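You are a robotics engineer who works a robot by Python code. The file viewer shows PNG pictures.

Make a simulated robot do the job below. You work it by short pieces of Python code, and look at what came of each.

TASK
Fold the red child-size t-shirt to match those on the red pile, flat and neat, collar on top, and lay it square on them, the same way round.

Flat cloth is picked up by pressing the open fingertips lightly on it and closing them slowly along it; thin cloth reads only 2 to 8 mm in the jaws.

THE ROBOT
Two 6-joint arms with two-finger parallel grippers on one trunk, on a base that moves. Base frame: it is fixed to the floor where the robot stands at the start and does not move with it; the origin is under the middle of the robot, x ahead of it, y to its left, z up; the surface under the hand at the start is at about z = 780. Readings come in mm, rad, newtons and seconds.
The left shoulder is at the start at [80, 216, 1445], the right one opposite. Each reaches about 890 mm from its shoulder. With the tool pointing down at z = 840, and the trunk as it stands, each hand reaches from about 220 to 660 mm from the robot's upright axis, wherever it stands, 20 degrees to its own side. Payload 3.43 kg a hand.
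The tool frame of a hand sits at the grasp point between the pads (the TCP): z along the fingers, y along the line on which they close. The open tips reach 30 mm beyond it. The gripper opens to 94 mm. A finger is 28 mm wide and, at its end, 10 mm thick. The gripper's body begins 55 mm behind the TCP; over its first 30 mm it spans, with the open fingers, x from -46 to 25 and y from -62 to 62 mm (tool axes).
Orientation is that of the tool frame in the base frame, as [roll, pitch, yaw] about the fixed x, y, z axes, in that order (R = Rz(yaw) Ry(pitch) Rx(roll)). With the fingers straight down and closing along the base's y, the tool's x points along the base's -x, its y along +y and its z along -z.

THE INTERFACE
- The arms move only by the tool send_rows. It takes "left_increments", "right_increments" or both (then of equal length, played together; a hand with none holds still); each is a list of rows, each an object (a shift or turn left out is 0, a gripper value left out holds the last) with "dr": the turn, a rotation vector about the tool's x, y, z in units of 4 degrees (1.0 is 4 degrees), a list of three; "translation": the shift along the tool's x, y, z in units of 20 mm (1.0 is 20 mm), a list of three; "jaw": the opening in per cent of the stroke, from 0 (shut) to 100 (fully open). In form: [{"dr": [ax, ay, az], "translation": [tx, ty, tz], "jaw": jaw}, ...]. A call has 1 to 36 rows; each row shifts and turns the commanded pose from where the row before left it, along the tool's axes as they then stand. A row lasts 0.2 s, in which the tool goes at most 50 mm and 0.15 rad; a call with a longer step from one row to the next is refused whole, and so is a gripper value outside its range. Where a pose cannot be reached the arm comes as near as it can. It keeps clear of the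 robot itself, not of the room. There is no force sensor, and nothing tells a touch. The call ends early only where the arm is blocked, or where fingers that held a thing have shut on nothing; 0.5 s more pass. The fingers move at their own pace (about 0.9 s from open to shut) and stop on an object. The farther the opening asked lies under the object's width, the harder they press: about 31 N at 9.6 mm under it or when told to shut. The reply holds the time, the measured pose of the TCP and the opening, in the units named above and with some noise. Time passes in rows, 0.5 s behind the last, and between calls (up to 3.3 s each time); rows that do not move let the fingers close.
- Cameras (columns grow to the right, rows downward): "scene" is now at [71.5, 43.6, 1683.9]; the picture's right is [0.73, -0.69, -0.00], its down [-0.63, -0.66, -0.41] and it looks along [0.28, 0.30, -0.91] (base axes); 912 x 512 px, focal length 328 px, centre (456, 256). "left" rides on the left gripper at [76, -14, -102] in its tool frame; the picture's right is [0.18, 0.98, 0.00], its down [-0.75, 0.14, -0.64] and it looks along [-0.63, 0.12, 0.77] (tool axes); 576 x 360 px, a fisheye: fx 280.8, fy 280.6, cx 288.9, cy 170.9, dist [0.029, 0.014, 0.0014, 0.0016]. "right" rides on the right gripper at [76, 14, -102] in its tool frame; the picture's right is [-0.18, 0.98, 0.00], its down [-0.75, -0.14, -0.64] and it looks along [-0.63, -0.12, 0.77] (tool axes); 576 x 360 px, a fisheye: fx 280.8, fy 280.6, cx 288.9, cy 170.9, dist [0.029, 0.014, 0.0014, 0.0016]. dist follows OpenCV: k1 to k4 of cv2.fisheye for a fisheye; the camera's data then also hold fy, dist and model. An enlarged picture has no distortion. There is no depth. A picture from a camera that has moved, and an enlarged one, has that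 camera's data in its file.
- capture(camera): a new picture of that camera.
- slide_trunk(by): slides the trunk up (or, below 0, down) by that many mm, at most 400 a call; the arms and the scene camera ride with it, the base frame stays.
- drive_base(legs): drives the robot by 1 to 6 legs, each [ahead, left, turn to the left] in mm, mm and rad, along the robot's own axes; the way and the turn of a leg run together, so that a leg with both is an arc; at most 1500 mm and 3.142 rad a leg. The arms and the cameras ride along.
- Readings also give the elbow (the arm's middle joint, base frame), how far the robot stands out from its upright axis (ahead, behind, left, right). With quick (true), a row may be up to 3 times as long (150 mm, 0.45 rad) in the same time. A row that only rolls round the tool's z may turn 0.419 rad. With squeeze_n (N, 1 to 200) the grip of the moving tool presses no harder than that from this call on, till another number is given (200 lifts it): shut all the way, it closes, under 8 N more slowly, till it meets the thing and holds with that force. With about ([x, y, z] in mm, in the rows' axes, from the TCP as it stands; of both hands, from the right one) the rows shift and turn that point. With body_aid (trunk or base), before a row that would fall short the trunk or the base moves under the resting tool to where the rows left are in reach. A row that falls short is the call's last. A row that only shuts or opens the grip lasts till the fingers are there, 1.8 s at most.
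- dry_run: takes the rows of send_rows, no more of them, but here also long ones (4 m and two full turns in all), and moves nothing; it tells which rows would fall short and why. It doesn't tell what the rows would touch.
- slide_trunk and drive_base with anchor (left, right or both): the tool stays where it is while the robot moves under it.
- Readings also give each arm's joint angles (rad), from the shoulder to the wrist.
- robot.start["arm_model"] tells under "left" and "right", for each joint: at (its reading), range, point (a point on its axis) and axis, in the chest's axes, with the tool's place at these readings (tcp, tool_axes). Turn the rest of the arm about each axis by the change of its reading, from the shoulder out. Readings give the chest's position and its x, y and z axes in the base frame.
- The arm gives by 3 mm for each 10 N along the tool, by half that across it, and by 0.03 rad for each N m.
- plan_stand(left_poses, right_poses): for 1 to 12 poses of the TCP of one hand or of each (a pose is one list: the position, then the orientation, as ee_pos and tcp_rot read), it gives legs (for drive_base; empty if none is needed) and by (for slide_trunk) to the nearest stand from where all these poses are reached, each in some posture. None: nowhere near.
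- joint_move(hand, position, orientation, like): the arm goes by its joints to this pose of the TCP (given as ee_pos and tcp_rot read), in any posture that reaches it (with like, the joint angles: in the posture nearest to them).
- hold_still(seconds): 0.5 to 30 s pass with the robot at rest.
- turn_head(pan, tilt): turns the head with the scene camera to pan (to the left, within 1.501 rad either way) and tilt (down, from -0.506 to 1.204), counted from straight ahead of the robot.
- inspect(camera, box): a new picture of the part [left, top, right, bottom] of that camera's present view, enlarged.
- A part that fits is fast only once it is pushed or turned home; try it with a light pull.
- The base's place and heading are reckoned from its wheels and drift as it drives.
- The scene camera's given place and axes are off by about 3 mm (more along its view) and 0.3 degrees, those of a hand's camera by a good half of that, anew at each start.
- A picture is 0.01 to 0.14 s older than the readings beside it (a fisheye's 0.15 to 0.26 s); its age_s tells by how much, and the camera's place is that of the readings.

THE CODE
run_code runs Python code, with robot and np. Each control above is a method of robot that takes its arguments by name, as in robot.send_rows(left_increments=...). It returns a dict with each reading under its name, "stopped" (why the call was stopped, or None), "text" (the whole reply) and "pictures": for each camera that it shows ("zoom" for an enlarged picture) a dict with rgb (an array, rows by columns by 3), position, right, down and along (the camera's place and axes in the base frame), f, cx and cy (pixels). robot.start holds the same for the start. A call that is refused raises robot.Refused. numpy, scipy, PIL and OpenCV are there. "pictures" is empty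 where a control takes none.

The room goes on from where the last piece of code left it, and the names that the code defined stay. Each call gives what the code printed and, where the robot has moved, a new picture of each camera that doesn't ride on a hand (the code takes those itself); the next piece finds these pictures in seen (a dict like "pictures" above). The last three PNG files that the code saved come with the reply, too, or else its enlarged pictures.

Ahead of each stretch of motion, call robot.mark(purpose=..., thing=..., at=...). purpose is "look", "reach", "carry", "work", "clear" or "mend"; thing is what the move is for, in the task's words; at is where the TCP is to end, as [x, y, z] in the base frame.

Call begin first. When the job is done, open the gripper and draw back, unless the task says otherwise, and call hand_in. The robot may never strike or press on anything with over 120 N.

Request:
begin()

```text
The code runs in /workdir/runs/start0.
t: 0.0
left_ee_pos: [203.6, 246.1, 992.1]
left_tcp_rot: [3.14, 0.004, 3.142]
left_finger_gap: 94.1
left_joint angles: [0.239, -0.639, 0.0, 2.532, -0.002, -1.89, -0.241]
left_elbow: [-101.0, 171.0, 1132.0]
right_ee_pos: [505.5, 32.1, 1029.6]
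right_tcp_rot: [-3.141, 0.002, -3.14]
right_finger_gap: 94.1
right_joint angles: [-0.527, 0.443, 0.0, 1.567, -0.002, -2.009, 0.527]
right_elbow: [243.0, -121.0, 1133.0]
trunk travel left (down, up): [-776.0, 64.0]
robot x, y, heading: [0.9, -0.1, -0.002]
stands out: [560.0, 330.0, 310.0, 310.0]
chest position: [0.2, 0.1, 1444.5]
chest axes: [[1.0, 0.0, -0.0001], [0.0, 1.0, -0.0001], [0.0001, 0.0001, 1.0]]
head pan, tilt: [0.812, 1.145]
at 0 s; pictures: scene
```

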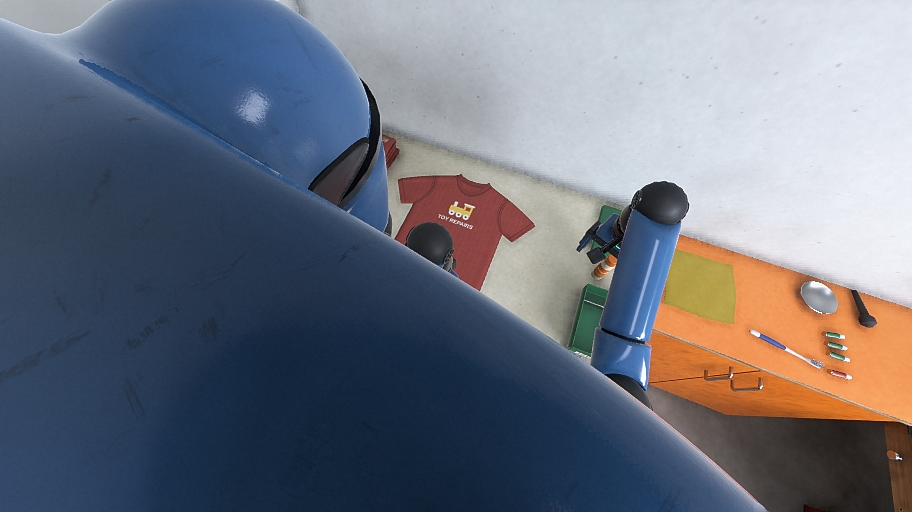

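```python
from PIL import Image
import json
print(robot.start.keys())
for k,v in robot.start.items():
    if k not in('pictures','text'): print(k, v)
def save(p,name):
    Image.fromarray(p['rgb']).save(name)
l=robot.capture(camera='left'); r=robot.capture(camera='right')
for n,x in (('left',l),('right',r)):
    p=x['pictures'][n]; save(p,n+'.png'); print({k:v for k,v in p.items() if k!='rgb'})
```

```text
dict_keys(['stopped', 'text', 't', 'left_ee_pos', 'left_tcp_rot', 'left_finger_gap', 'left_joint angles', 'left_elbow', 'right_ee_pos', 'right_tcp_rot', 'right_finger_gap', 'right_joint angles', 'right_elbow', 'trunk travel left (down, up)', 'robot x, y, heading', 'stands out', 'chest position', 'chest axes', 'head pan, tilt', 'pictures', 'arm_model'])
stopped None
t 0.0
left_ee_pos [203.6, 246.1, 992.1]
left_tcp_rot [3.14, 0.004, 3.142]
left_finger_gap 94.1
left_joint angles [0.239, -0.639, 0.0, 2.532, -0.002, -1.89, -0.241]
left_elbow [-101.0, 171.0, 1132.0]
right_ee_pos [505.5, 32.1, 1029.6]
right_tcp_rot [-3.141, 0.002, -3.14]
right_finger_gap 94.1
right_joint angles [-0.527, 0.443, 0.0, 1.567, -0.002, -2.009, 0.527]
right_elbow [243.0, -121.0, 1133.0]
trunk travel left (down, up) [-776.0, 64.0]
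robot x, y, heading [0.9, -0.1, -0.002]
stands out [560.0, 330.0, 310.0, 310.0]
chest position [0.2, 0.1, 1444.5]
chest axes [[1.0, 0.0, -0.0001], [0.0, 1.0, -0.0001], [0.0001, 0.0001, 1.0]]
head pan, tilt [0.812, 1.145]
arm_model {'left': {'at': [0.23981, -0.63879, 0.0, 2.53247, -0.00105, -1.89054, -0.24016], 'range': [[-1.8675, 1.8675], [-1.15192, 2.16421], [0.0, 0.0], [0.03491, 2.56563], [-2.86234, 2.86234], [-2.00713, 2.00713], [-3.00197, 3.00197]], 'point': [[79.8, 215.5, 102.1], [79.8, 215.6, 0.2], [16.9, 200.2, -87.1], [-101.2, 171.3, -312.8], [3.8, 197.0, -315.7], [202.7, 245.6, -247.1], [203.0, 245.7, -317.1]], 'axis': [[-0.0001, -0.0001, 1.0], [0.2375, -0.9714, 0.0], [0.0, 0.0, 0.0], [0.2375, -0.9714, 0.0], [-0.9211, -0.2252, -0.3176], [0.2378, -0.9713, -0.0009], [-0.0031, -0.0017, 1.0]], 'slides': [False, False, False, False, False, False, False], 'tcp': [203.4, 246.0, -452.1], 'tool_axes': [[-1.0, 0.0, -0.0031], [0.0, 1.0, 0.0017], [0.0031, 0.0017, -1.0]]}, 'right': {'at': [-0.52779, 0.44331, 0.0, 1.56748, -0.00122, -2.00922, 0.52622], 'range': [[-1.8675, 1.8675], [-1.15192, 2.16421], [0.0, 0.0], [0.03491, 2.56563], [-2.86234, 2.86234], [-2.00713, 2.00713], [-3.00197, 3.00197]], 'point': [[79.8, -215.7, 102.1], [79.8, -215.7, 0.2], [120.1, -192.2, -98.0], [243.0, -120.6, -311.3], [336.1, -66.3, -301.5], [504.9, 32.0, -209.5], [505.0, 32.0, -279.5]], 'axis': [[0.0001, 0.0001, -1.0], [0.5036, -0.864, 0.0], [0.0, 0.0, 0.0], [0.5036, -0.864, 0.0], [0.7817, 0.4556, 0.4259], [0.5031, -0.8642, 0.0012], [0.0019, -0.0002, -1.0]], 'slides': [False, False, False, False, False, False, False], 'tcp': [505.3, 32.0, -414.5], 'tool_axes': [[-1.0, -0.0009, -0.0019], [-0.0009, 1.0, -0.0002], [0.0019, -0.0002, -1.0]]}}
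{'position': array([ 127.3,  232.2, 1095.6]), 'right': array([-1.841e-01,  9.829e-01,  8.000e-04]), 'down': array([0.7515, 0.1402, 0.6448]), 'along': array([ 0.6336,  0.1192, -0.7644]), 'f': 280.8, 'cx': 288.9, 'cy': 170.9, 'fy': 280.6, 'dist': array([0.029 , 0.014 , 0.0014, 0.0016]), 'model': 'fisheye', 'age_s': 0.201}
{'position': array([ 429.3,   45.8, 1132.7]), 'right': array([ 1.831e-01,  9.831e-01, -1.000e-04]), 'down': array([ 0.7524, -0.1402,  0.6436]), 'along': array([ 0.6327, -0.118 , -0.7653]), 'f': 280.8, 'cx': 288.9, 'cy': 170.9, 'fy': 280.6, 'dist': array([0.029 , 0.014 , 0.0014, 0.0016]), 'model': 'fisheye', 'age_s': 0.228}
at 0 s; pictures: left.png, right.png
```

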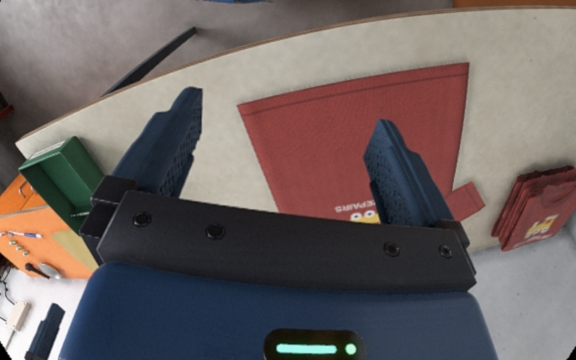

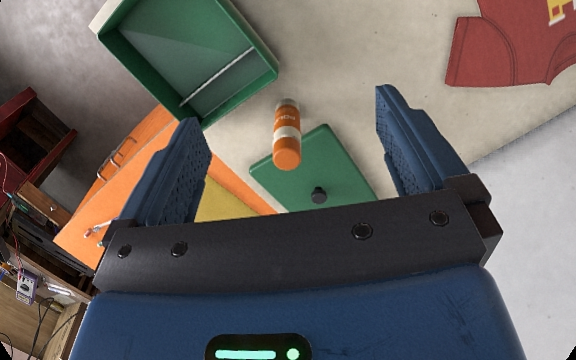

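```python
import cv2
from scipy.spatial.transform import Rotation as Rot
def ray(p,u,v):
    fx=p['f']; fy=p.get('fy',fx)
    x=(u-p['cx'])/fx; y=(v-p['cy'])/fy
    if p.get('model')=='fisheye':
        rd=np.hypot(x,y); k=p['dist']; th=rd
        for _ in range(20):
            f=th*(1+k[0]*th**2+k[1]*th**4+k[2]*th**6+k[3]*th**8)-rd
            df=1+3*k[0]*th**2+5*k[1]*th**4+7*k[2]*th**6+9*k[3]*th**8
            th-=f/df
        s=np.sin(th)/max(rd,1e-9); d=np.array([x*s,y*s,np.cos(th)])
    else: d=np.array([x,y,1.])
    d=d[0]*np.array(p['right'])+d[1]*np.array(p['down'])+d[2]*np.array(p['along'])
    return d/np.linalg.norm(d)
def hit(p,u,v,z=780):
    d=ray(p,u,v); o=np.array(p['position']); return o+d*(z-o[2])/d[2]
def proj(p,X):
    X=np.asarray(X,float); D=X-np.array(p['position'])
    x=D@np.array(p['right']); y=D@np.array(p['down']); z=D@np.array(p['along'])
    fx=p['f']; fy=p.get('fy',fx)
    if p.get('model')=='fisheye':
        r=np.hypot(x,y); th=np.arctan2(r,z); k=p['dist']
        td=th*(1+k[0]*th**2+k[1]*th**4+k[2]*th**6+k[3]*th**8)
        s=td/np.maximum(r,1e-9)
        return np.stack([p['cx']+fx*x*s,p['cy']+fy*y*s],-1)
    return np.stack([p['cx']+fx*x/z,p['cy']+fy*y/z],-1)
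S0=robot.start['pictures']['scene']; L0=l['pictures']['left']; R0=r['pictures']['right']
print({k:v for k,v in S0.items() if k!='rgb'})
for n,uv in dict(lsl_top=(398,179),lsl_bot=(402,203),collarL=(460,174),collarR=(490,184),rsl_top=(535,225),rsl_bot=(512,242),rarmpit=(501,234),rside=(480,290),pile=(397,150),tableback1=(385,125),tableback2=(610,200)).items():
    print(n,hit(S0,*uv).round())
for n,uv in dict(hemR=(237,104),hemL=(468,63),edge1=(100,85),edge2=(300,33),edge3=(500,8),corner=(17,142),pile1=(520,176),pile2=(500,250),pile3=(575,168)).items():
    print(n,hit(L0,*uv).round())
z=robot.inspect(camera='scene',box=[370,110,560,300])
```

```text
{'position': array([  71.5,   43.6, 1683.9]), 'right': array([ 7.255e-01, -6.882e-01, -1.000e-04]), 'down': array([-0.6269, -0.6609, -0.4126]), 'along': array([ 0.2839,  0.2994, -0.9109]), 'f': 328.1, 'cx': 456.0, 'cy': 256.0, 'age_s': 0.027}
lsl_top [408. 683. 780.]
lsl_bot [356. 600. 780.]
collarL [574. 554. 780.]
collarR [619. 455. 780.]
rsl_top [608. 247. 780.]
rsl_bot [511. 256. 780.]
rarmpit [507. 299. 780.]
rside [329. 215. 780.]
pile [485. 784. 780.]
tableback1 [528. 906. 780.]
tableback2 [858. 140. 780.]
hemR [293. 197. 780.]
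hemL [170. 472. 780.]
edge1 [287.   4. 780.]
edge2 [192. 257. 780.]
edge3 [ 89. 485. 780.]
corner [ 412. -221.  780.]
pile1 [321. 713. 780.]
pile2 [553. 870. 780.]
pile3 [270. 874. 780.]
at 0 s; pictures: 004_zoom.png
```

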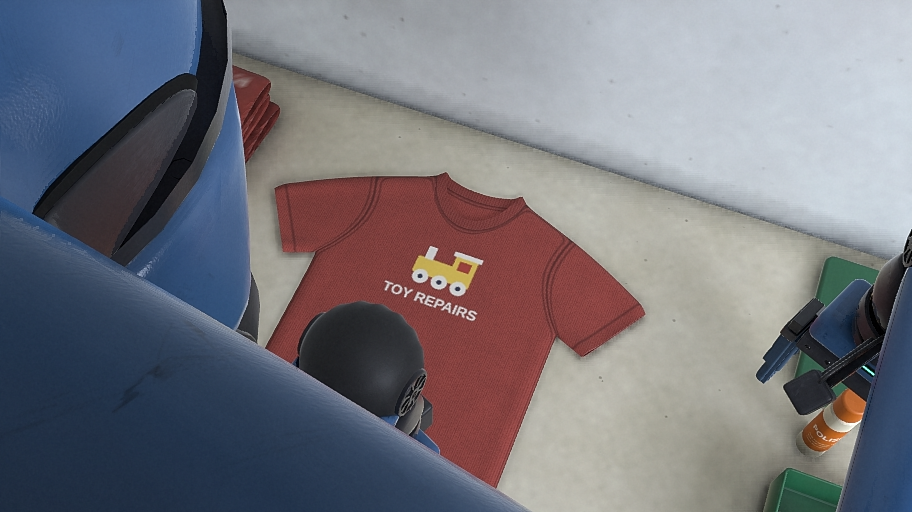

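```python
z=robot.inspect(camera='left',box=[470,150,576,260])
z2=robot.inspect(camera='left',box=[220,0,576,260])
z3=robot.inspect(camera='left',box=[0,0,300,190])
```

```text
at 0 s; pictures: 005_zoom.png, 006_zoom.png, 007_zoom.png
```

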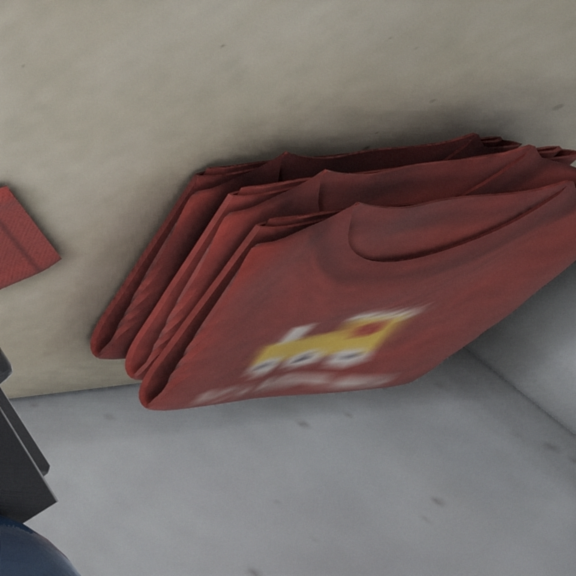

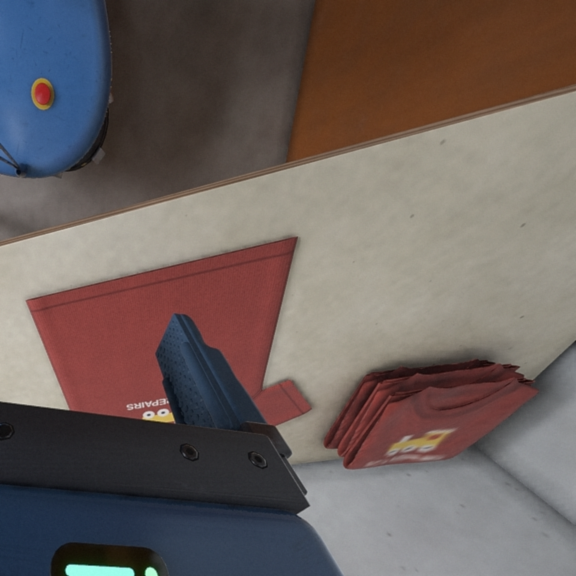

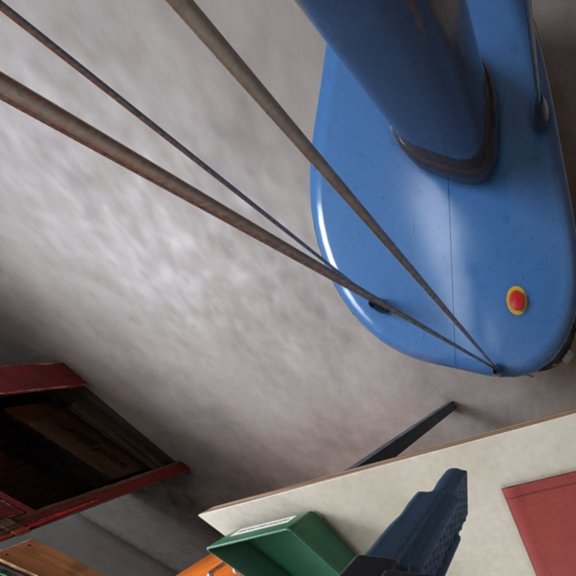

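```python
Z6=z2['pictures']['zoom']; Z7=z3['pictures']['zoom']; Z5=z['pictures']['zoom']
for uv in [(288,160),(315,0),(300,80)]:
    print(uv,[hit(Z6,*uv,z=zz).round() for zz in (0,300,700)])
for uv in [(105,130),(60,178),(115,20)]:
    print('base',uv,[hit(Z6,*uv,z=zz).round() for zz in (0,200,300)])
print('leg',hit(Z7,455,405,0).round())
a=robot.inspect(camera='left',box=[330,0,576,90])
b=robot.inspect(camera='right',box=[0,0,576,200])
```

```text
(288, 160) [array([ 76., 891.,   0.]), array([ 90., 710., 300.]), array([109., 470., 700.])]
(315, 0) [array([-216.,  750.,    0.]), array([-122.,  608.,  300.]), array([  4., 419., 700.])]
(300, 80) [array([-88., 807.,   0.]), array([-29., 650., 300.]), array([ 50., 440., 700.])]
base (105, 130) [array([112., 308.,   0.]), array([115., 294., 200.]), array([116., 287., 300.])]
base (60, 178) [array([255., 193.,   0.]), array([232., 201., 200.]), array([220., 204., 300.])]
base (115, 20) [array([-96., 282.,   0.]), array([-55., 273., 200.]), array([-35., 268., 300.])]
leg [396. -82.   0.]
at 0 s; pictures: 008_zoom.png, 009_zoom.png
```

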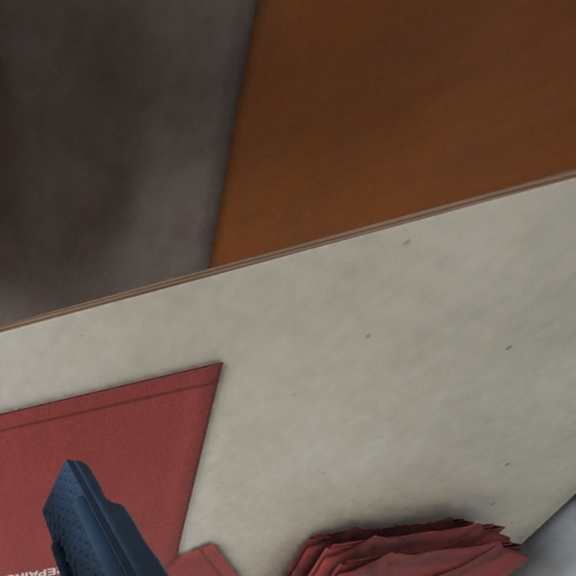

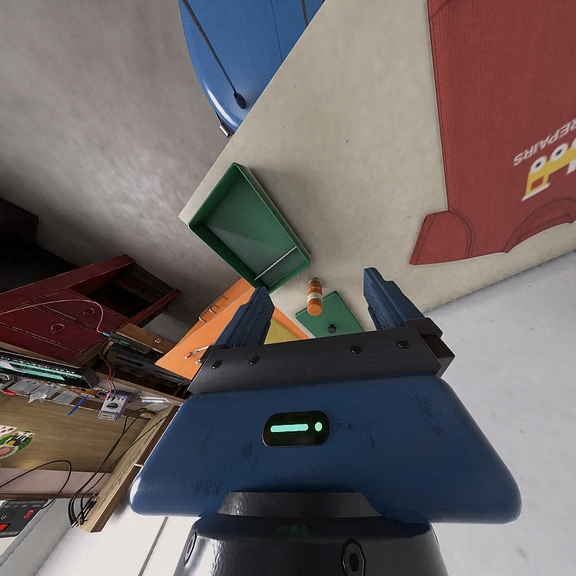

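```python
s1=robot.inspect(camera='scene',box=[375,125,435,205])['pictures']['zoom']
s2=robot.inspect(camera='scene',box=[440,165,545,250])['pictures']['zoom']
s3=robot.inspect(camera='left',box=[420,40,490,110])['pictures']['zoom']
```

```text
at 0 s; pictures: 010_zoom.png, 011_zoom.png, 012_zoom.png
```

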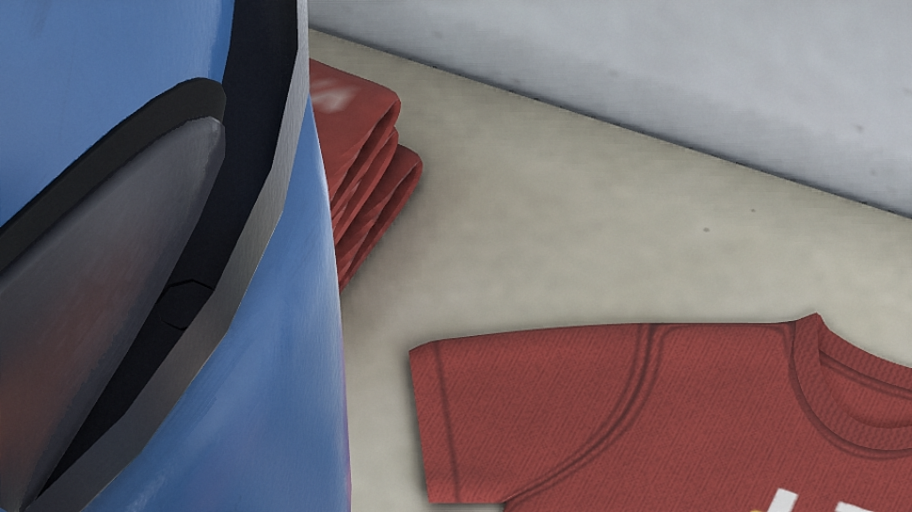

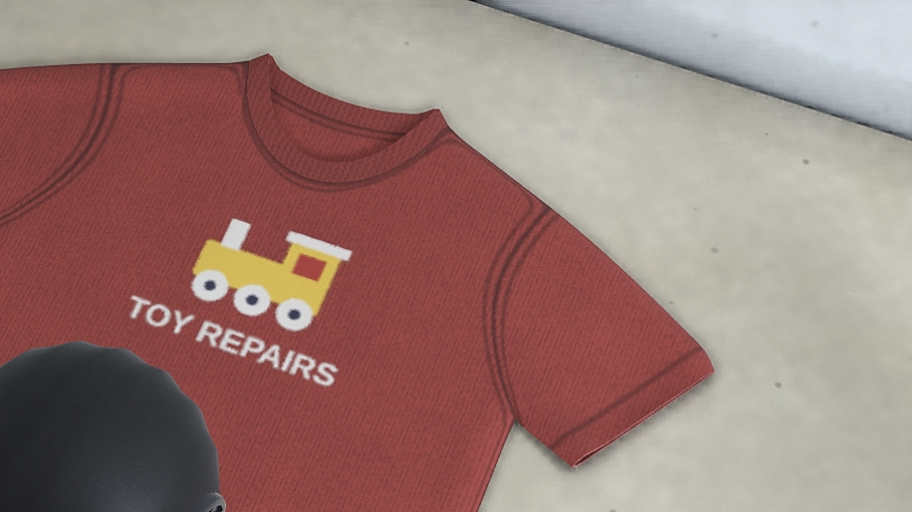

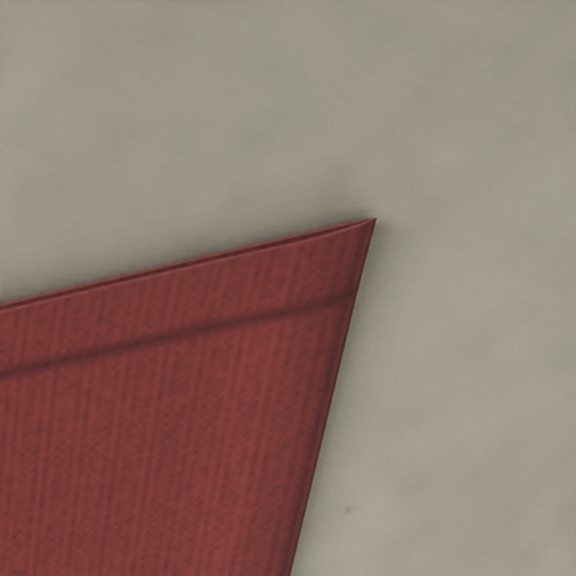

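```python
def tri(*obs):
    A=np.zeros((3,3)); b=np.zeros(3); rs=[]
    for p,u,v in obs:
        d=ray(p,u,v); o=np.array(p['position']); M=np.eye(3)-np.outer(d,d); A+=M; b+=M@o; rs.append((M,o))
    X=np.linalg.solve(A,b); return X, [round(float(np.linalg.norm(M@(X-o))),1) for M,o in rs]
print('top far right',tri((s1,399,100),(Z5,143,402)))
print('bottom far right',tri((s1,421,162),(Z5,93,350)))
print('L sleeve top',tri((s1,410,351),(Z5,60,258)))
print('L sleeve bot',tri((s1,429,502),(Z5,8,187)))
Z9=b['pictures']['zoom']
print('R sleeve top',tri((s2,714,371),(R0,444,85)))
print('R sleeve bot',tri((s2,575,467),(R0,458,17)))
print('collar R',tri((s2,439,109),(R0,549,85)))
e1=hit(Z6,0,246); e2=hit(Z6,575,92); e3=hit(Z7,200,515); print(e1,e2,e3)
d=e2-e3; TH=np.arctan2(d[1],d[0])-np.pi/2; print('table heading',TH,np.degrees(TH))
def ab(X,th=None):
    th=TH if th is None else th
    X=np.asarray(X); return np.stack([X[...,0]*np.cos(th)+X[...,1]*np.sin(th),-X[...,0]*np.sin(th)+X[...,1]*np.cos(th),X[...,2]],-1)
for n,X in dict(e1=e1,e2=e2,e3=e3,hemL=hit(s3,376,218,784),hemR=hit(Z6,26,300,784),slLt=hit(s1,410,351,784),slLb=hit(s1,429,502,784),pitL=hit(s1,503,504,784),colL=hit(s2,269,54,784),colR=hit(s2,439,109,784),neckL=hit(s2,248,62,784),neckR=hit(s2,447,124,784),shL=hit(s2,112,63,784),shR=hit(s2,550,207,784),slRt=hit(s2,714,371,784),slRb=hit(s2,575,467,784),pitR=hit(s2,516,423,784),back1=hit(s1,310,28),back2=hit(s2,911,140),leftend1=hit(Z6,575,343),leftend2=hit(Z6,537,380)).items():
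    print(n,ab(X).round())
for zz in (830,840,850):
  print(zz,[ab(hit(Z5,*uv,z=zz)).round()[:2].tolist() for uv in [(143,402),(412,381),(255,228),(357,203),(572,183)]])
```

```text
top far right (array([488.00662955, 779.26625864, 826.67329842]), [0.3, 0.3])
bottom far right (array([489.75203119, 773.58700782, 783.07487986]), [0.4, 0.4])
L sleeve top (array([405.75114619, 681.24781155, 779.14748632]), [0.6, 0.6])
L sleeve bot (array([351.13013626, 598.54283997, 783.85583699]), [0.3, 0.3])
R sleeve top (array([603.66777114, 242.11072696, 779.68494971]), [1.0, 1.0])
R sleeve bot (array([502.61970183, 250.34343141, 792.07786394]), [2.0, 2.0])
collar R (array([615.09621905, 455.13813649, 784.3774874 ]), [2.4, 2.4])
[236.30367785 166.2451192  780.        ] [ 30.66820981 619.95779184 780.        ] [ 416.39069264 -226.59284446  780.        ]
table heading 0.42753438990711334 24.495916138378135
e1 [284.  53. 780.]
e2 [285. 551. 780.]
e3 [ 285. -379.  780.]
hemL [348. 359. 784.]
hemR [348.  59. 784.]
slLt [648. 450. 784.]
slLb [567. 399. 784.]
pitL [580. 364. 784.]
colL [751. 260. 784.]
colR [752. 159. 784.]
neckL [742. 269. 784.]
neckR [744. 151. 784.]
shL [712. 340. 784.]
shR [713.  81. 784.]
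slRt [648. -30. 784.]
slRb [568.  20. 784.]
pitR [581.  56. 784.]
back1 [834. 605. 780.]
back2 [833. -90. 780.]
leftend1 [591. 764. 780.]
leftend2 [663. 767. 780.]
830 [[760.0, 502.0], [775.0, 670.0], [580.0, 500.0], [572.0, 543.0], [582.0, 642.0]]
840 [[740.0, 489.0], [754.0, 651.0], [566.0, 487.0], [558.0, 529.0], [568.0, 624.0]]
850 [[719.0, 476.0], [733.0, 631.0], [552.0, 474.0], [544.0, 514.0], [554.0, 606.0]]
at 0 s; pictures: none, as the robot has not moved
```

```python
from scipy.optimize import least_squares
AM=robot.start['arm_model']
JI=[0,1,3,4,5,6]
def rotm(ax,t):
    K=np.array([[0,-ax[2],ax[1]],[ax[2],0,-ax[0]],[-ax[1],ax[0],0]]); return np.eye(3)+np.sin(t)*K+(1-np.cos(t))*K@K
MD={}
for h in AM:
    m=AM[h]; ax=np.array(m['axis'])[JI]; ax/=np.linalg.norm(ax,axis=1)[:,None]
    MD[h]=dict(at=np.array(m['at'])[JI],rng=np.array(m['range'])[JI],pt=np.array(m['point'])[JI],ax=ax,tcp=np.array(m['tcp']),R=Rot.from_matrix(np.array(m['tool_axes']).T).as_matrix())
def fk(h,q,full=False):
    m=MD[h]; R=np.eye(3); t=np.zeros(3); P=[];A=[]
    for i in range(6):
        P.append(R@m['pt'][i]+t); A.append(R@m['ax'][i])
        Ri=rotm(m['ax'][i],q[i]-m['at'][i]); ti=m['pt'][i]-Ri@m['pt'][i]
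        t=R@ti+t; R=R@Ri
    p=R@m['tcp']+t; Rt=R@m['R']
    return (p,Rt,np.array(P),np.array(A)) if full else (p,Rt)
def ik(h,p,R,q0=None,it=60):
    m=MD[h]; q=np.array(m['at'] if q0 is None else q0,float)
    for _ in range(it):
        pp,RR,P,A=fk(h,q,True)
        e=np.r_[p-pp,200*Rot.from_matrix(R@RR.T).as_rotvec()]
        if np.linalg.norm(e)<0.05: break
        J=np.vstack([np.cross(A,pp-P).T,200*A.T])
        dq=J.T@np.linalg.solve(J@J.T+25*np.eye(6),e)
        n=np.abs(dq).max()
        if n>0.4: dq*=0.4/n
        q=np.clip(q+dq,m['rng'][:,0],m['rng'][:,1])
    marg=np.minimum(q-m['rng'][:,0],m['rng'][:,1]-q)
    return q,float(np.linalg.norm(e)),marg
def Rz(t): return rotm([0,0,1],t)
def Rx(t): return rotm([1,0,0],t)
def Ry(t): return rotm([0,1,0],t)
RD=np.diag([-1.,1,-1])
# tool orientation in table frame: yaw about z, then tilt: ta>0 fingers point to +a, tb>0 fingers point to +b
def TR(yaw=0,ta=0,tb=0): return Rx(np.radians(tb))@Ry(-np.radians(ta))@Rz(np.radians(yaw))@RD
def to_chest(st,p,R):
    a0,b0,hd,zc=st; M=Rz(-np.radians(hd)); return M@(np.array(p,float)-[a0,b0,zc]),M@R
def from_chest(st,P):
    a0,b0,hd,zc=st; return np.asarray(P)@Rz(np.radians(hd)).T+[a0,b0,zc]
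def segd(p1,p2,q1,q2):
    s=np.linspace(0,1,12)[:,None]; A=p1+(p2-p1)*s; B=q1+(q2-q1)*s
    return np.linalg.norm(A[:,None]-B[None],axis=2).min()
def caps(h,q):
    p,R,P,A=fk(h,q,True)
    return [(P[1],P[2],60),(P[2],P[4],55),(P[4],p-R[:,2]*90,48),(p-R[:,2]*85-R[:,1]*40,p-R[:,2]*85+R[:,1]*40,32),(p-R[:,2]*60,p+R[:,2]*20,18),(p-R[:,2]*110+R[:,0]*80,p-R[:,2]*130+R[:,0]*40,25)]
def clearance(ql,qr):
    return min(segd(a[0],a[1],b[0],b[1])-a[2]-b[2] for a in caps('left',ql) for b in caps('right',qr))
QN={'left':np.array([0,0.3,1.6,0,-1.85,0.]),'right':np.array([0,0.3,1.6,0,-1.85,0.])}
def check(st,seq,verbose=True):
    q={h:QN[h].copy() for h in QN}; out=[]
    for name,pl,Rl,pr,Rr in seq:
        o={}
        for h,p,R in (('left',pl,Rl),('right',pr,Rr)):
            qq,e,mg=ik(h,*to_chest(st,p,R),q[h]); o[h]=(e,mg.min(),int(mg.argmin()),fk(h,qq,True)[2][2][2]+st[3])
            if e<1: q[h]=qq
            o[h+'q']=qq
        c=clearance(o['leftq'],o['rightq']); out.append((o,c))
        if verbose: print(name,'L e%.0f m%.2f j%d ez%.0f'%o['left'],'| R e%.0f m%.2f j%d ez%.0f'%o['right'],'| clr %.0f'%c)
    return out
print(TR(0,30,0)[:,2],TR(0,0,30)[:,2])
import time
def seqR(tl=0):  # left far; pinch right fold line, lay to the left
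    S=[]
    for n,bb,zz,tb,ta in [('pinch',117,809,0,0),('up1',80,950,-10,0),('top',10,1125,-30,tl),('d1',100,1060,-35,tl),('d2',230,930,-40,0),('end',360,815,-40,0)]:
        S.append((n,(705,bb,zz),TR(0,ta,tb),(368,bb,zz),TR(0,0,tb)))
    S.append(('g2',(620,45,809),TR(0,0,0),(368,130,809),TR(0,0,0)))
    S.append(('p2',(620,310,815),TR(0,0,-30),(368,220,815),TR(0,0,-30)))
    return S
def seqL(tl=0):  # right far; pinch left fold line, lay to the right
    S=[]
    for n,bb,zz,tb,ta in [('pinch',302,809,0,0),('up1',340,950,10,0),('top',420,1125,30,tl),('d1',330,1060,35,tl),('d2',200,930,40,0),('end',70,815,40,0)]:
        S.append((n,(368,bb,zz),TR(0,0,tb),(705,bb,zz),TR(0,ta,tb)))
    S.append(('g2',(368,300,809),TR(0,0,0),(620,385,809),TR(0,0,0)))
    S.append(('p2',(368,210,815),TR(0,0,30),(620,120,815),TR(0,0,30)))
    return S
t0=time.time()
check((60,330,-24.5,1400),seqR(10)); print(time.time()-t0)
check((80,60,35,1400),seqL(10));
```

```text
[ 0.5        0.        -0.8660254] [ 0.         0.5       -0.8660254]
pinch L e43 m0.00 j2 ez1233 | R e0 m0.39 j4 ez1036 | clr 151
up1 L e0 m0.54 j4 ez1187 | R e14 m0.00 j4 ez1037 | clr 100
top L e0 m0.43 j4 ez1182 | R e127 m0.00 j4 ez1060 | clr 106
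d1 L e0 m0.47 j4 ez1115 | R e102 m0.00 j4 ez1047 | clr 70
d2 L e0 m0.51 j4 ez1084 | R e51 m0.00 j4 ez1050 | clr -28
end L e0 m0.63 j4 ez1086 | R e0 m0.21 j4 ez1110 | clr 2
g2 L e31 m0.40 j2 ez1173 | R e0 m0.39 j4 ez1036 | clr 59
p2 L e0 m0.58 j4 ez1047 | R e0 m0.19 j4 ez1044 | clr 34
0.07834792137145996
pinch L e0 m0.39 j4 ez1037 | R e8 m0.00 j2 ez1244 | clr 182
up1 L e6 m0.00 j4 ez1039 | R e0 m0.40 j4 ez1141 | clr 110
top L e100 m0.00 j4 ez1065 | R e0 m0.36 j4 ez1158 | clr 123
d1 L e73 m0.00 j4 ez1048 | R e0 m0.43 j4 ez1095 | clr 89
d2 L e30 m0.00 j4 ez1047 | R e0 m0.48 j4 ez1063 | clr -12
end L e0 m0.19 j4 ez1090 | R e0 m0.57 j4 ez1059 | clr -23
g2 L e0 m0.39 j4 ez1037 | R e11 m0.00 j2 ez1226 | clr 96
p2 L e0 m0.25 j4 ez1043 | R e0 m0.58 j4 ez1039 | clr 43
at 0 s; pictures: none, as the robot has not moved
```

```python
def mk(opt,tbtop,tan,taf,b0):
    sg=-1 if opt=='R' else 1
    bp=117 if opt=='R' else 302
    L=[('pinch',bp,809,0,0,0),('up1',(bp+b0)/2,960,tbtop*.5,tan*.5,taf*.5),('top',b0,1110,tbtop,tan,taf),('d1',b0-sg*130,1050,tbtop,tan,taf),('d2',b0-sg*260,930,50,tan*.5,taf*.5),('end',b0-sg*350,815,40,0,0)]
    S=[]
    for n,bb,zz,tb,t1,t2 in L:
        far=((705,bb,zz),TR(0,t2,sg*tb)); near=((368,bb,zz),TR(0,t1,sg*tb))
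        S.append((n,)+(far+near if opt=='R' else near+far))
    return S
def score(st,S):
    out=check(st,S,False)
    e=sum(o[h][0] for o,c in out for h in('left','right')); c=min(c for o,c in out); m=min(o[h][1] for o,c in out for h in('left','right'))
    return e,c,m
res=[]
t0=time.time()
for opt,hds,bs,b0 in (('R',(-25,-40,-55),(200,280,360,420),-20),('L',(25,40,55),(0,60,140,220),420)):
  for hd in hds:
    for bb in bs:
      for aa in (40,100,160):
        for zc in (1400,1450,1500):
            S=mk(opt,65,25,10,b0); st=(aa,bb,hd,zc)
            e,c,m=score(st,S); res.append((e+max(0,40-c),opt,st,round(e),round(c),round(m,2)))
res.sort(key=lambda x:x[0]); print(time.time()-t0)
for x in res[:25]: print(x)
```

```text
7.904579401016235
(np.float64(27.038918426113085), 'R', (160, 420, -55, 1500), 2, 15, np.float64(0.3))
(np.float64(32.552318132063604), 'R', (160, 420, -40, 1450), 18, 26, np.float64(0.12))
(np.float64(35.94198088531225), 'L', (160, 0, 40, 1450), 12, 16, np.float64(0.08))
(np.float64(40.000878906012844), 'L', (160, 0, 55, 1500), 2, 2, np.float64(0.11))
(47.092565151884116, 'R', (160, 420, -40, 1500), 47, 51, np.float64(0.01))
(np.float64(49.24128703672834), 'R', (160, 420, -55, 1450), 0, -9, np.float64(0.25))
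(np.float64(49.26717217513089), 'R', (160, 360, -40, 1500), 18, 9, np.float64(0.13))
(np.float64(49.77792220211168), 'L', (160, 0, 40, 1500), 46, 37, np.float64(0.01))
(np.float64(57.836321247929625), 'R', (160, 360, -40, 1450), 0, -18, np.float64(0.02))
(np.float64(58.10978455497102), 'R', (160, 420, -40, 1400), 0, -18, np.float64(0.02))
(np.float64(58.474734622669715), 'L', (160, 60, 40, 1500), 16, -3, np.float64(0.0))
(np.float64(59.80652207959159), 'R', (100, 420, -55, 1450), 0, -20, np.float64(0.26))
(np.float64(61.55091445031201), 'R', (160, 360, -25, 1500), 59, 37, np.float64(0.02))
(64.70601786609521, 'R', (160, 420, -25, 1450), 65, 52, np.float64(0.0))
(np.float64(65.65691932148333), 'R', (160, 360, -55, 1500), 8, -18, np.float64(0.0))
(np.float64(66.84993165545846), 'L', (160, 0, 55, 1450), 0, -27, np.float64(0.21))
(np.float64(68.32689499162726), 'R', (100, 420, -40, 1450), 46, 18, np.float64(0.0))
(np.float64(72.25717761247813), 'R', (100, 420, -40, 1400), 18, -15, np.float64(0.0))
(np.float64(73.57235589763472), 'R', (100, 360, -40, 1400), 0, -33, np.float64(0.01))
(np.float64(73.99243847374579), 'L', (100, 0, 55, 1450), 0, -34, np.float64(0.28))
(np.float64(74.47516506225261), 'L', (160, 60, 25, 1500), 59, 24, np.float64(0.0))
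(np.float64(74.74563371047788), 'R', (100, 360, -40, 1450), 10, -24, np.float64(0.0))
(74.83038184446721, 'L', (160, 0, 25, 1450), 75, 43, np.float64(0.0))
(np.float64(75.07278857707799), 'L', (160, 0, 40, 1400), 5, -30, np.float64(0.0))
(np.float64(75.39207083011623), 'L', (160, 60, 40, 1450), 2, -34, np.float64(0.0))
at 0 s; pictures: none, as the robot has not moved
```

```python
print('box',[ab(hit(R0,*uv,z=zz)).round().tolist() for uv,zz in [((278,72),780),((278,72),850),((207,125),850)]])
print('box corner',ab(tri((S0,586,284),(R0,278,70))[0]).round(), 'can base',ab(hit(R0,287,108)).round(),ab(hit(S0,597,275)).round(),'can top',ab(tri((S0,612,260),(R0,287,158))[0]).round())
print('lid',ab(hit(R0,327,124,790)).round(),ab(hit(S0,603,206,790)).round())
print('box near corner',ab(hit(Z7,312,512,850)).round(),ab(hit(Z9,235,163,850)).round())
for uv in [(465,182),(395,135),(495,140)]: print('column',[hit(Z7,*uv,z=zz).round().tolist() for zz in (200,300)])
for uv in [(500,376),(400,350),(330,270),(312,190),(575,330)]: print('base',[hit(Z7,*uv,z=zz).round().tolist() for zz in (100,200)])
for uv in [(395,238),(480,292),(570,352),(650,412),(760,511)]: print('hidden line',hit(S0,*uv).round())
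```

```text
box [[506.0, -221.0, 780.0], [487.0, -205.0, 850.0], [490.0, -312.0, 850.0]]
box corner [ 482. -200.  861.] can base [ 557. -243.  780.] [ 561. -245.  780.] can top [ 545. -234.  915.]
lid [ 605. -208.  790.] [ 799. -210.  790.]
box near corner [ 296. -135.  850.] [ 323. -208.  850.]
column [[-76.0, 16.0, 200.0], [-53.0, 40.0, 300.0]]
column [[-106.0, -115.0, 200.0], [-80.0, -77.0, 300.0]]
column [[-136.0, 75.0, 200.0], [-107.0, 92.0, 300.0]]
base [[260.0, 93.0, 100.0], [246.0, 107.0, 200.0]]
base [[249.0, -212.0, 100.0], [237.0, -167.0, 200.0]]
base [[108.0, -362.0, 100.0], [110.0, -302.0, 200.0]]
base [[-22.0, -358.0, 100.0], [-7.0, -298.0, 200.0]]
base [[105.0, 303.0, 100.0], [108.0, 296.0, 200.0]]
hidden line [258. 515. 780.]
hidden line [325. 210. 780.]
hidden line [380. -73. 780.]
hidden line [ 410. -301.  780.]
hidden line [ 416. -582.  780.]
at 0 s; pictures: none, as the robot has not moved
```

```python
for uv in [(455,405),(400,440),(360,464)]:
    print(uv,[ab(hit(Z7,*uv,z=zz)).round().tolist() for zz in (0,200,400,600)])
def wb(P,th=None):
    th=TH if th is None else th
    return ab(np.asarray(P,float),-th)
for P in [(326,626,0),(326,720,0),(326,626,400),(285,500,0),(400,626,0)]:
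    print(P,proj(Z6,wb(P)).round(),proj(L0,wb(P)).round())
c=robot.inspect(camera='left',box=[60,0,260,110])
c=robot.inspect(camera='left',box=[400,0,576,60])
```

```text
(455, 405) [[326.0, -239.0, 0.0], [305.0, -167.0, 200.0], [284.0, -94.0, 400.0], [264.0, -21.0, 600.0]]
(400, 440) [[388.0, -518.0, 0.0], [356.0, -395.0, 200.0], [324.0, -271.0, 400.0], [292.0, -148.0, 600.0]]
(360, 464) [[435.0, -748.0, 0.0], [394.0, -582.0, 200.0], [353.0, -417.0, 400.0], [313.0, -251.0, 600.0]]
(326, 626, 0) [241. 130.] [418. -19.]
(326, 720, 0) [275. 119.] [440. -20.]
(326, 626, 400) [334. 129.] [478.  -6.]
(285, 500, 0) [197. 125.] [385. -26.]
(400, 626, 0) [238. 160.] [419.   0.]
at 0 s; pictures: 013_zoom.png, 014_zoom.png
```

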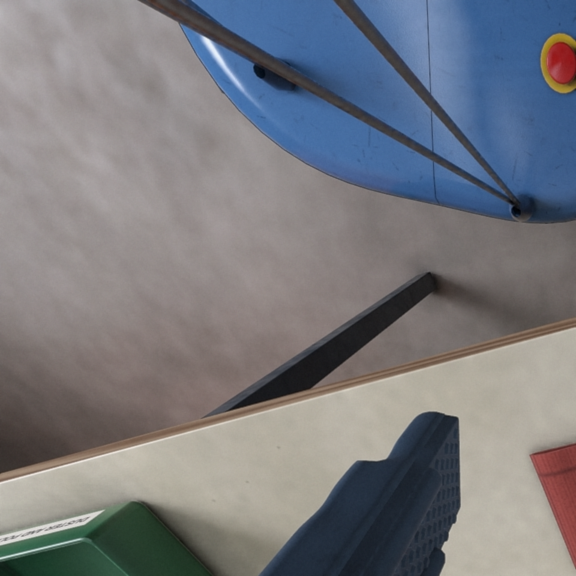

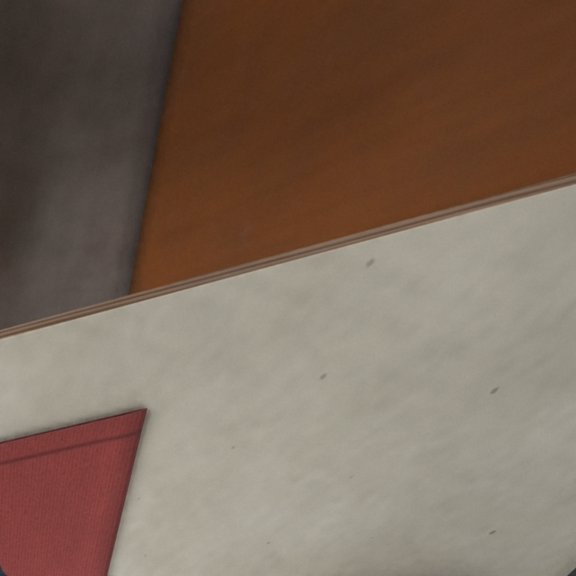

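```python
def plane(p,a,b):
    n=np.cross(ray(p,*a),ray(p,*b)); n/=np.linalg.norm(n); return n,n@np.array(p['position'])
print('anchor1',tri((Z7,373,303),(Z9,240,102)),'anchor2',tri((Z7,497,369),(Z9,240,102)))
for nm,(a_,b_) in dict(r1=((497,369),(180,0)),r2=((497,369),(0,85)),r3=((375,300),(0,12))).items():
    n,dd=plane(Z7,a_,b_); print(nm,n.round(2),round(dd), [hit(Z7,*b_,z=zz).round().tolist() for zz in (500,780,950)])
c=robot.inspect(camera='right',box=[100,0,400,120])
```

```text
anchor1 (array([ 151.48862139, -167.0807622 ,  289.12914259]), [5.0, 5.0]) anchor2 (array([219.60265659,  26.69949219, 548.51593556]), [124.9, 124.9])
r1 [-0.79  0.59 -0.18] -160 [[-70.0, -211.0, 500.0], [23.0, -3.0, 780.0], [79.0, 124.0, 950.0]]
r2 [-0.95  0.27 -0.15] -223 [[25.0, -458.0, 500.0], [73.0, -134.0, 780.0], [102.0, 63.0, 950.0]]
r3 [-0.88  0.42 -0.22] -260 [[-27.0, -409.0, 500.0], [46.0, -108.0, 780.0], [90.0, 75.0, 950.0]]
at 0 s; pictures: 015_zoom.png
```

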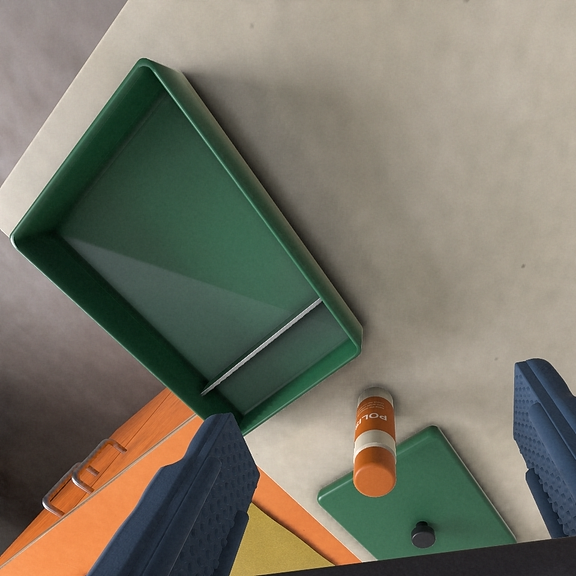

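```python
def mk2(tbtop,tan,taf,b0,phi,tbend,ac=536):
    S=[]
    S.append(('pinch',(705,117,809),TR(),(368,117,809),TR()))
    ph=np.radians(phi)
    for n,s,zz,tb,k,kp in [('up1',None,960,tbtop*.5,.5,.5),('top',0,1110,tbtop,1,1),('d1',130,1050,tbtop,1,1),('d2',260,930,(tbtop+tbend)/2,.5,1),('end',350,815,tbend,0,1)]:
        M=Rz(ph*kp)
        c=np.array([536,(117+b0)/2,zz]) if s is None else np.array([ac,b0+175,zz])+M@np.array([0,s-175,0])
        S.append((n,c+M@[168,0,0],M@TR(0,taf*k,-tb),c+M@[-168,0,0],M@TR(0,tan*k,-tb)))
    return S
res=[]
for hd in (-25,-35,-45):
  for bb in (280,330,380):
    for zc in (1450,1500):
      for phi in (0,15):
        for b0 in (-60,-120):
          for tbtop in (55,70):
            S=mk2(tbtop,15,0,b0,phi,35,536+phi*2); st=(120,bb,hd,zc)
            e,c,m=score(st,S[1:]); res.append((round(e+max(0,50-c)),st,phi,b0,tbtop,round(e),round(c),round(float(m),2)))
res.sort(key=lambda x:x[0])
for x in res[:12]: print(x)
for x in [x for x in res if x[2]==0][:12]: print(x)
```

```text
(0, (120, 280, -25, 1450), 15, -120, 55, 0, 62, 0.22)
(0, (120, 280, -25, 1450), 15, -120, 70, 0, 62, 0.19)
(0, (120, 280, -25, 1500), 0, -120, 70, 0, 51, 0.04)
(0, (120, 280, -25, 1500), 15, -60, 55, 0, 51, 0.23)
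(0, (120, 280, -25, 1500), 15, -60, 70, 0, 50, 0.18)
(0, (120, 280, -25, 1500), 15, -120, 55, 0, 94, 0.33)
(0, (120, 280, -25, 1500), 15, -120, 70, 0, 91, 0.29)
(0, (120, 330, -25, 1450), 0, -120, 55, 0, 53, 0.05)
(0, (120, 330, -25, 1450), 15, -60, 55, 0, 56, 0.2)
(0, (120, 330, -25, 1450), 15, -60, 70, 0, 56, 0.17)
(0, (120, 330, -25, 1450), 15, -120, 55, 0, 94, 0.31)
(0, (120, 330, -25, 1450), 15, -120, 70, 0, 94, 0.31)
(0, (120, 280, -25, 1500), 0, -120, 70, 0, 51, 0.04)
(0, (120, 330, -25, 1450), 0, -120, 55, 0, 53, 0.05)
(0, (120, 330, -25, 1500), 0, -120, 55, 0, 77, 0.17)
(0, (120, 330, -25, 1500), 0, -120, 70, 0, 81, 0.12)
(0, (120, 330, -35, 1500), 0, -120, 55, 0, 57, 0.23)
(0, (120, 330, -35, 1500), 0, -120, 70, 0, 59, 0.19)
(0, (120, 380, -35, 1450), 0, -120, 55, 0, 68, 0.21)
(0, (120, 380, -35, 1450), 0, -120, 70, 0, 65, 0.18)
(0, (120, 380, -35, 1500), 0, -60, 55, 0, 51, 0.21)
(0, (120, 380, -35, 1500), 0, -60, 70, 0, 53, 0.17)
(0, (120, 380, -35, 1500), 0, -120, 55, 0, 89, 0.32)
(0, (120, 380, -35, 1500), 0, -120, 70, 0, 91, 0.28)
at 0 s; pictures: none, as the robot has not moved
```

```python
c=robot.inspect(camera='left',box=[200,0,576,40])['pictures']['zoom']
img=c['rgb'].copy()
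for P in [(-360,300,0),(-360,500,0),(-360,660,0),(0,660,0),(220,660,0)]:
    uv=proj(c,np.array(P,float)); print(P,uv.round())
    cv2.circle(img,(int(uv[0]),int(uv[1])),4,(0,255,0),-1)
Image.fromarray(img).save('floor.png')
```

```text
(-360, 300, 0) [178. -35.]
(-360, 500, 0) [269.   1.]
(-360, 660, 0) [337.  28.]
(0, 660, 0) [248. 251.]
(220, 660, 0) [214. 335.]
at 0 s; pictures: floor.png
```

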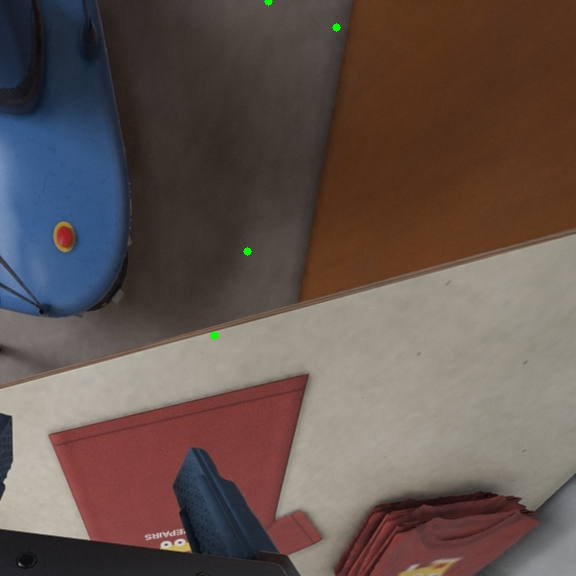

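```python
for tan in (5,10,15):
  for tbtop in (55,65):
    print(tan,tbtop,score((120,315,-24.5,1500),mk2(tbtop,tan,0,-130,0,40)[1:]))
check((120,315,-24.5,1370),mk2(60,10,0,-130,0,40)[:2])
goal=wb([120,315,0]); print(goal)
robot.mark(purpose='reach',thing='red child-size t-shirt',at=wb([705,117,809]).round().tolist())
r=robot.drive_base(legs=[[float(goal[0]),float(goal[1]),0.0]])
print(r['text'])
r=robot.turn_head(pan=0.25,tilt=1.1)
print(r['text'])
```

```text
5 55 (3.5053202589854418, np.float64(66.13336277999778), np.float64(0.08416027478731691))
5 65 (5.014984659557133, np.float64(69.9985308946031), np.float64(0.05383448920133449))
10 55 (3.493137731257026, np.float64(70.37621925460917), np.float64(0.1117071011548787))
10 65 (5.017082365441118, np.float64(74.25858471186834), np.float64(0.07957052327136571))
15 55 (3.4864394866052923, np.float64(75.27533206885684), np.float64(0.13989426713261643))
15 65 (5.0239473258932525, np.float64(79.1596170613879), np.float64(0.10590405477646714))
pinch L e0 m0.61 j4 ez1105 | R e0 m0.31 j4 ez1010 | clr 121
up1 L e0 m0.58 j4 ez1106 | R e0 m0.05 j4 ez1009 | clr 129
[-21.40904128 336.40251627   0.        ]
t: 3.2
left_ee_pos: [182.0, 583.7, 991.8]
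left_tcp_rot: [3.142, 0.004, -3.136]
left_finger_gap: 94.1
left_joint angles: [0.239, -0.639, 0.0, 2.532, -0.002, -1.89, -0.241]
left_elbow: [-122.0, 506.0, 1132.0]
right_ee_pos: [484.9, 371.2, 1029.6]
right_tcp_rot: [-3.14, 0.002, -3.136]
right_finger_gap: 94.1
right_joint angles: [-0.527, 0.443, 0.0, 1.567, -0.002, -2.009, 0.527]
right_elbow: [223.0, 216.0, 1133.0]
trunk travel left (down, up): [-776.0, 64.0]
robot x, y, heading: [-20.9, 334.9, 0.009]
stands out: [560.0, 350.0, 320.0, 320.0]
chest position: [-20.3, 337.2, 1444.5]
chest axes: [[1.0, 0.0049, -0.0001], [-0.0049, 1.0, -0.0012], [0.0001, 0.0012, 1.0]]
head pan, tilt: [0.812, 1.145]
t: 4.6
left_ee_pos: [182.1, 582.4, 992.1]
left_tcp_rot: [3.14, 0.004, -3.136]
left_finger_gap: 94.1
left_joint angles: [0.239, -0.639, 0.0, 2.532, -0.002, -1.89, -0.241]
left_elbow: [-122.0, 506.0, 1132.0]
right_ee_pos: [485.0, 369.9, 1029.6]
right_tcp_rot: [3.142, 0.002, -3.136]
right_finger_gap: 94.1
right_joint angles: [-0.527, 0.443, 0.0, 1.567, -0.002, -2.009, 0.527]
right_elbow: [223.0, 216.0, 1133.0]
trunk travel left (down, up): [-776.0, 64.0]
robot x, y, heading: [-20.9, 334.7, 0.009]
stands out: [560.0, 350.0, 320.0, 320.0]
chest position: [-20.2, 335.5, 1444.5]
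chest axes: [[1.0, 0.0048, -0.0001], [-0.0048, 1.0, -0.0001], [0.0001, 0.0001, 1.0]]
head pan, tilt: [0.25, 1.101]
at 5 s; pictures: scene
```

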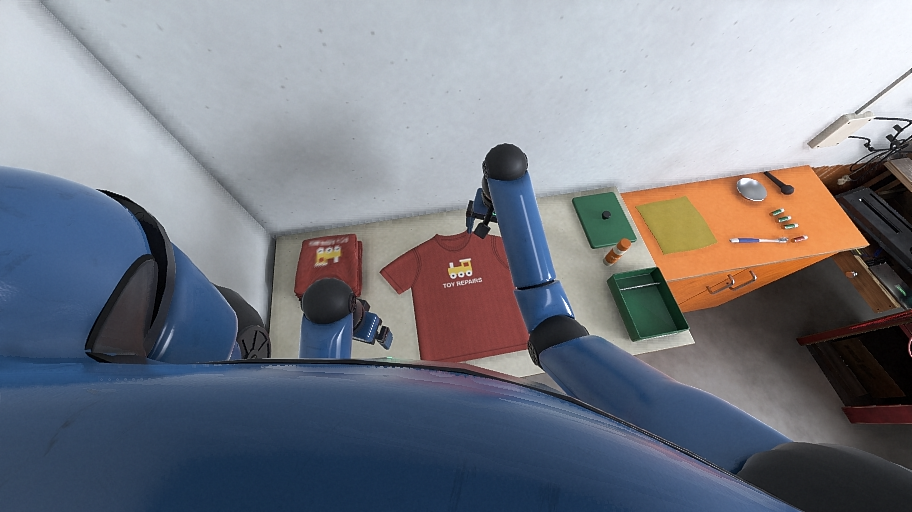

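```python
def ortho(p,ar,br,z=784,sc=1.5,grid=50,name=None,marks=()):
    H=int((ar[1]-ar[0])*sc); W=int((br[1]-br[0])*sc)
    A,B=np.meshgrid(ar[1]-np.arange(H)/sc,br[1]-np.arange(W)/sc,indexing='ij')
    uv=proj(p,wb(np.stack([A,B,np.full_like(A,z)],-1)).reshape(-1,3)).reshape(H,W,2).astype(np.float32)
    im=cv2.remap(np.ascontiguousarray(p['rgb']),uv[...,0],uv[...,1],cv2.INTER_CUBIC)
    if grid:
        ov=im.copy()
        for a in range(int(np.ceil(ar[0]/grid))*grid,int(ar[1]),grid):
            y=int(round((ar[1]-a)*sc)); cv2.line(ov,(0,y),(W,y),(0,255,255),1); cv2.putText(im,str(a),(2,y-2),0,0.4,(0,0,255),1); cv2.putText(ov,str(a),(2,y-2),0,0.4,(0,0,255),1)
        for b in range(int(np.ceil(br[0]/grid))*grid,int(br[1]),grid):
            x=int(round((br[1]-b)*sc)); cv2.line(ov,(x,0),(x,H),(0,255,255),1); cv2.putText(im,str(b),(x+2,12),0,0.4,(0,0,255),1); cv2.putText(ov,str(b),(x+2,12),0,0.4,(0,0,255),1)
        im=cv2.addWeighted(im,0.72,ov,0.28,0)
    for a,b in marks: cv2.circle(im,(int(round((br[1]-b)*sc)),int(round((ar[1]-a)*sc))),3,(0,255,0),-1)
    if name: Image.fromarray(im).save(name)
    return im
def zoomat(cam,ar,br,zr=(780,790)):
    p=robot.capture(camera=cam)['pictures'][cam]
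    P=np.array([[a,b,z] for a in ar for b in br for z in zr],float); uv=proj(p,wb(P))
    Hh,Ww=p['rgb'].shape[:2]
    box=[int(max(0,uv[:,0].min())),int(max(0,uv[:,1].min())),int(min(Ww,uv[:,0].max()+1)),int(min(Hh,uv[:,1].max()+1))]
    return robot.inspect(camera=cam,box=box)['pictures']['zoom']
p1=zoomat('scene',(270,800),(-60,480)); ortho(p1,(270,850),(-60,480),name='o1.png')
p2=zoomat('scene',(550,800),(470,720),(780,835)); ortho(p2,(540,840),(460,780),z=832,sc=2.5,name='o2.png')
p3=zoomat('left',(540,800),(470,720),(780,835)); save(p3,'o3.png')
```

```text
at 5 s; pictures: o1.png, o2.png, o3.png
```

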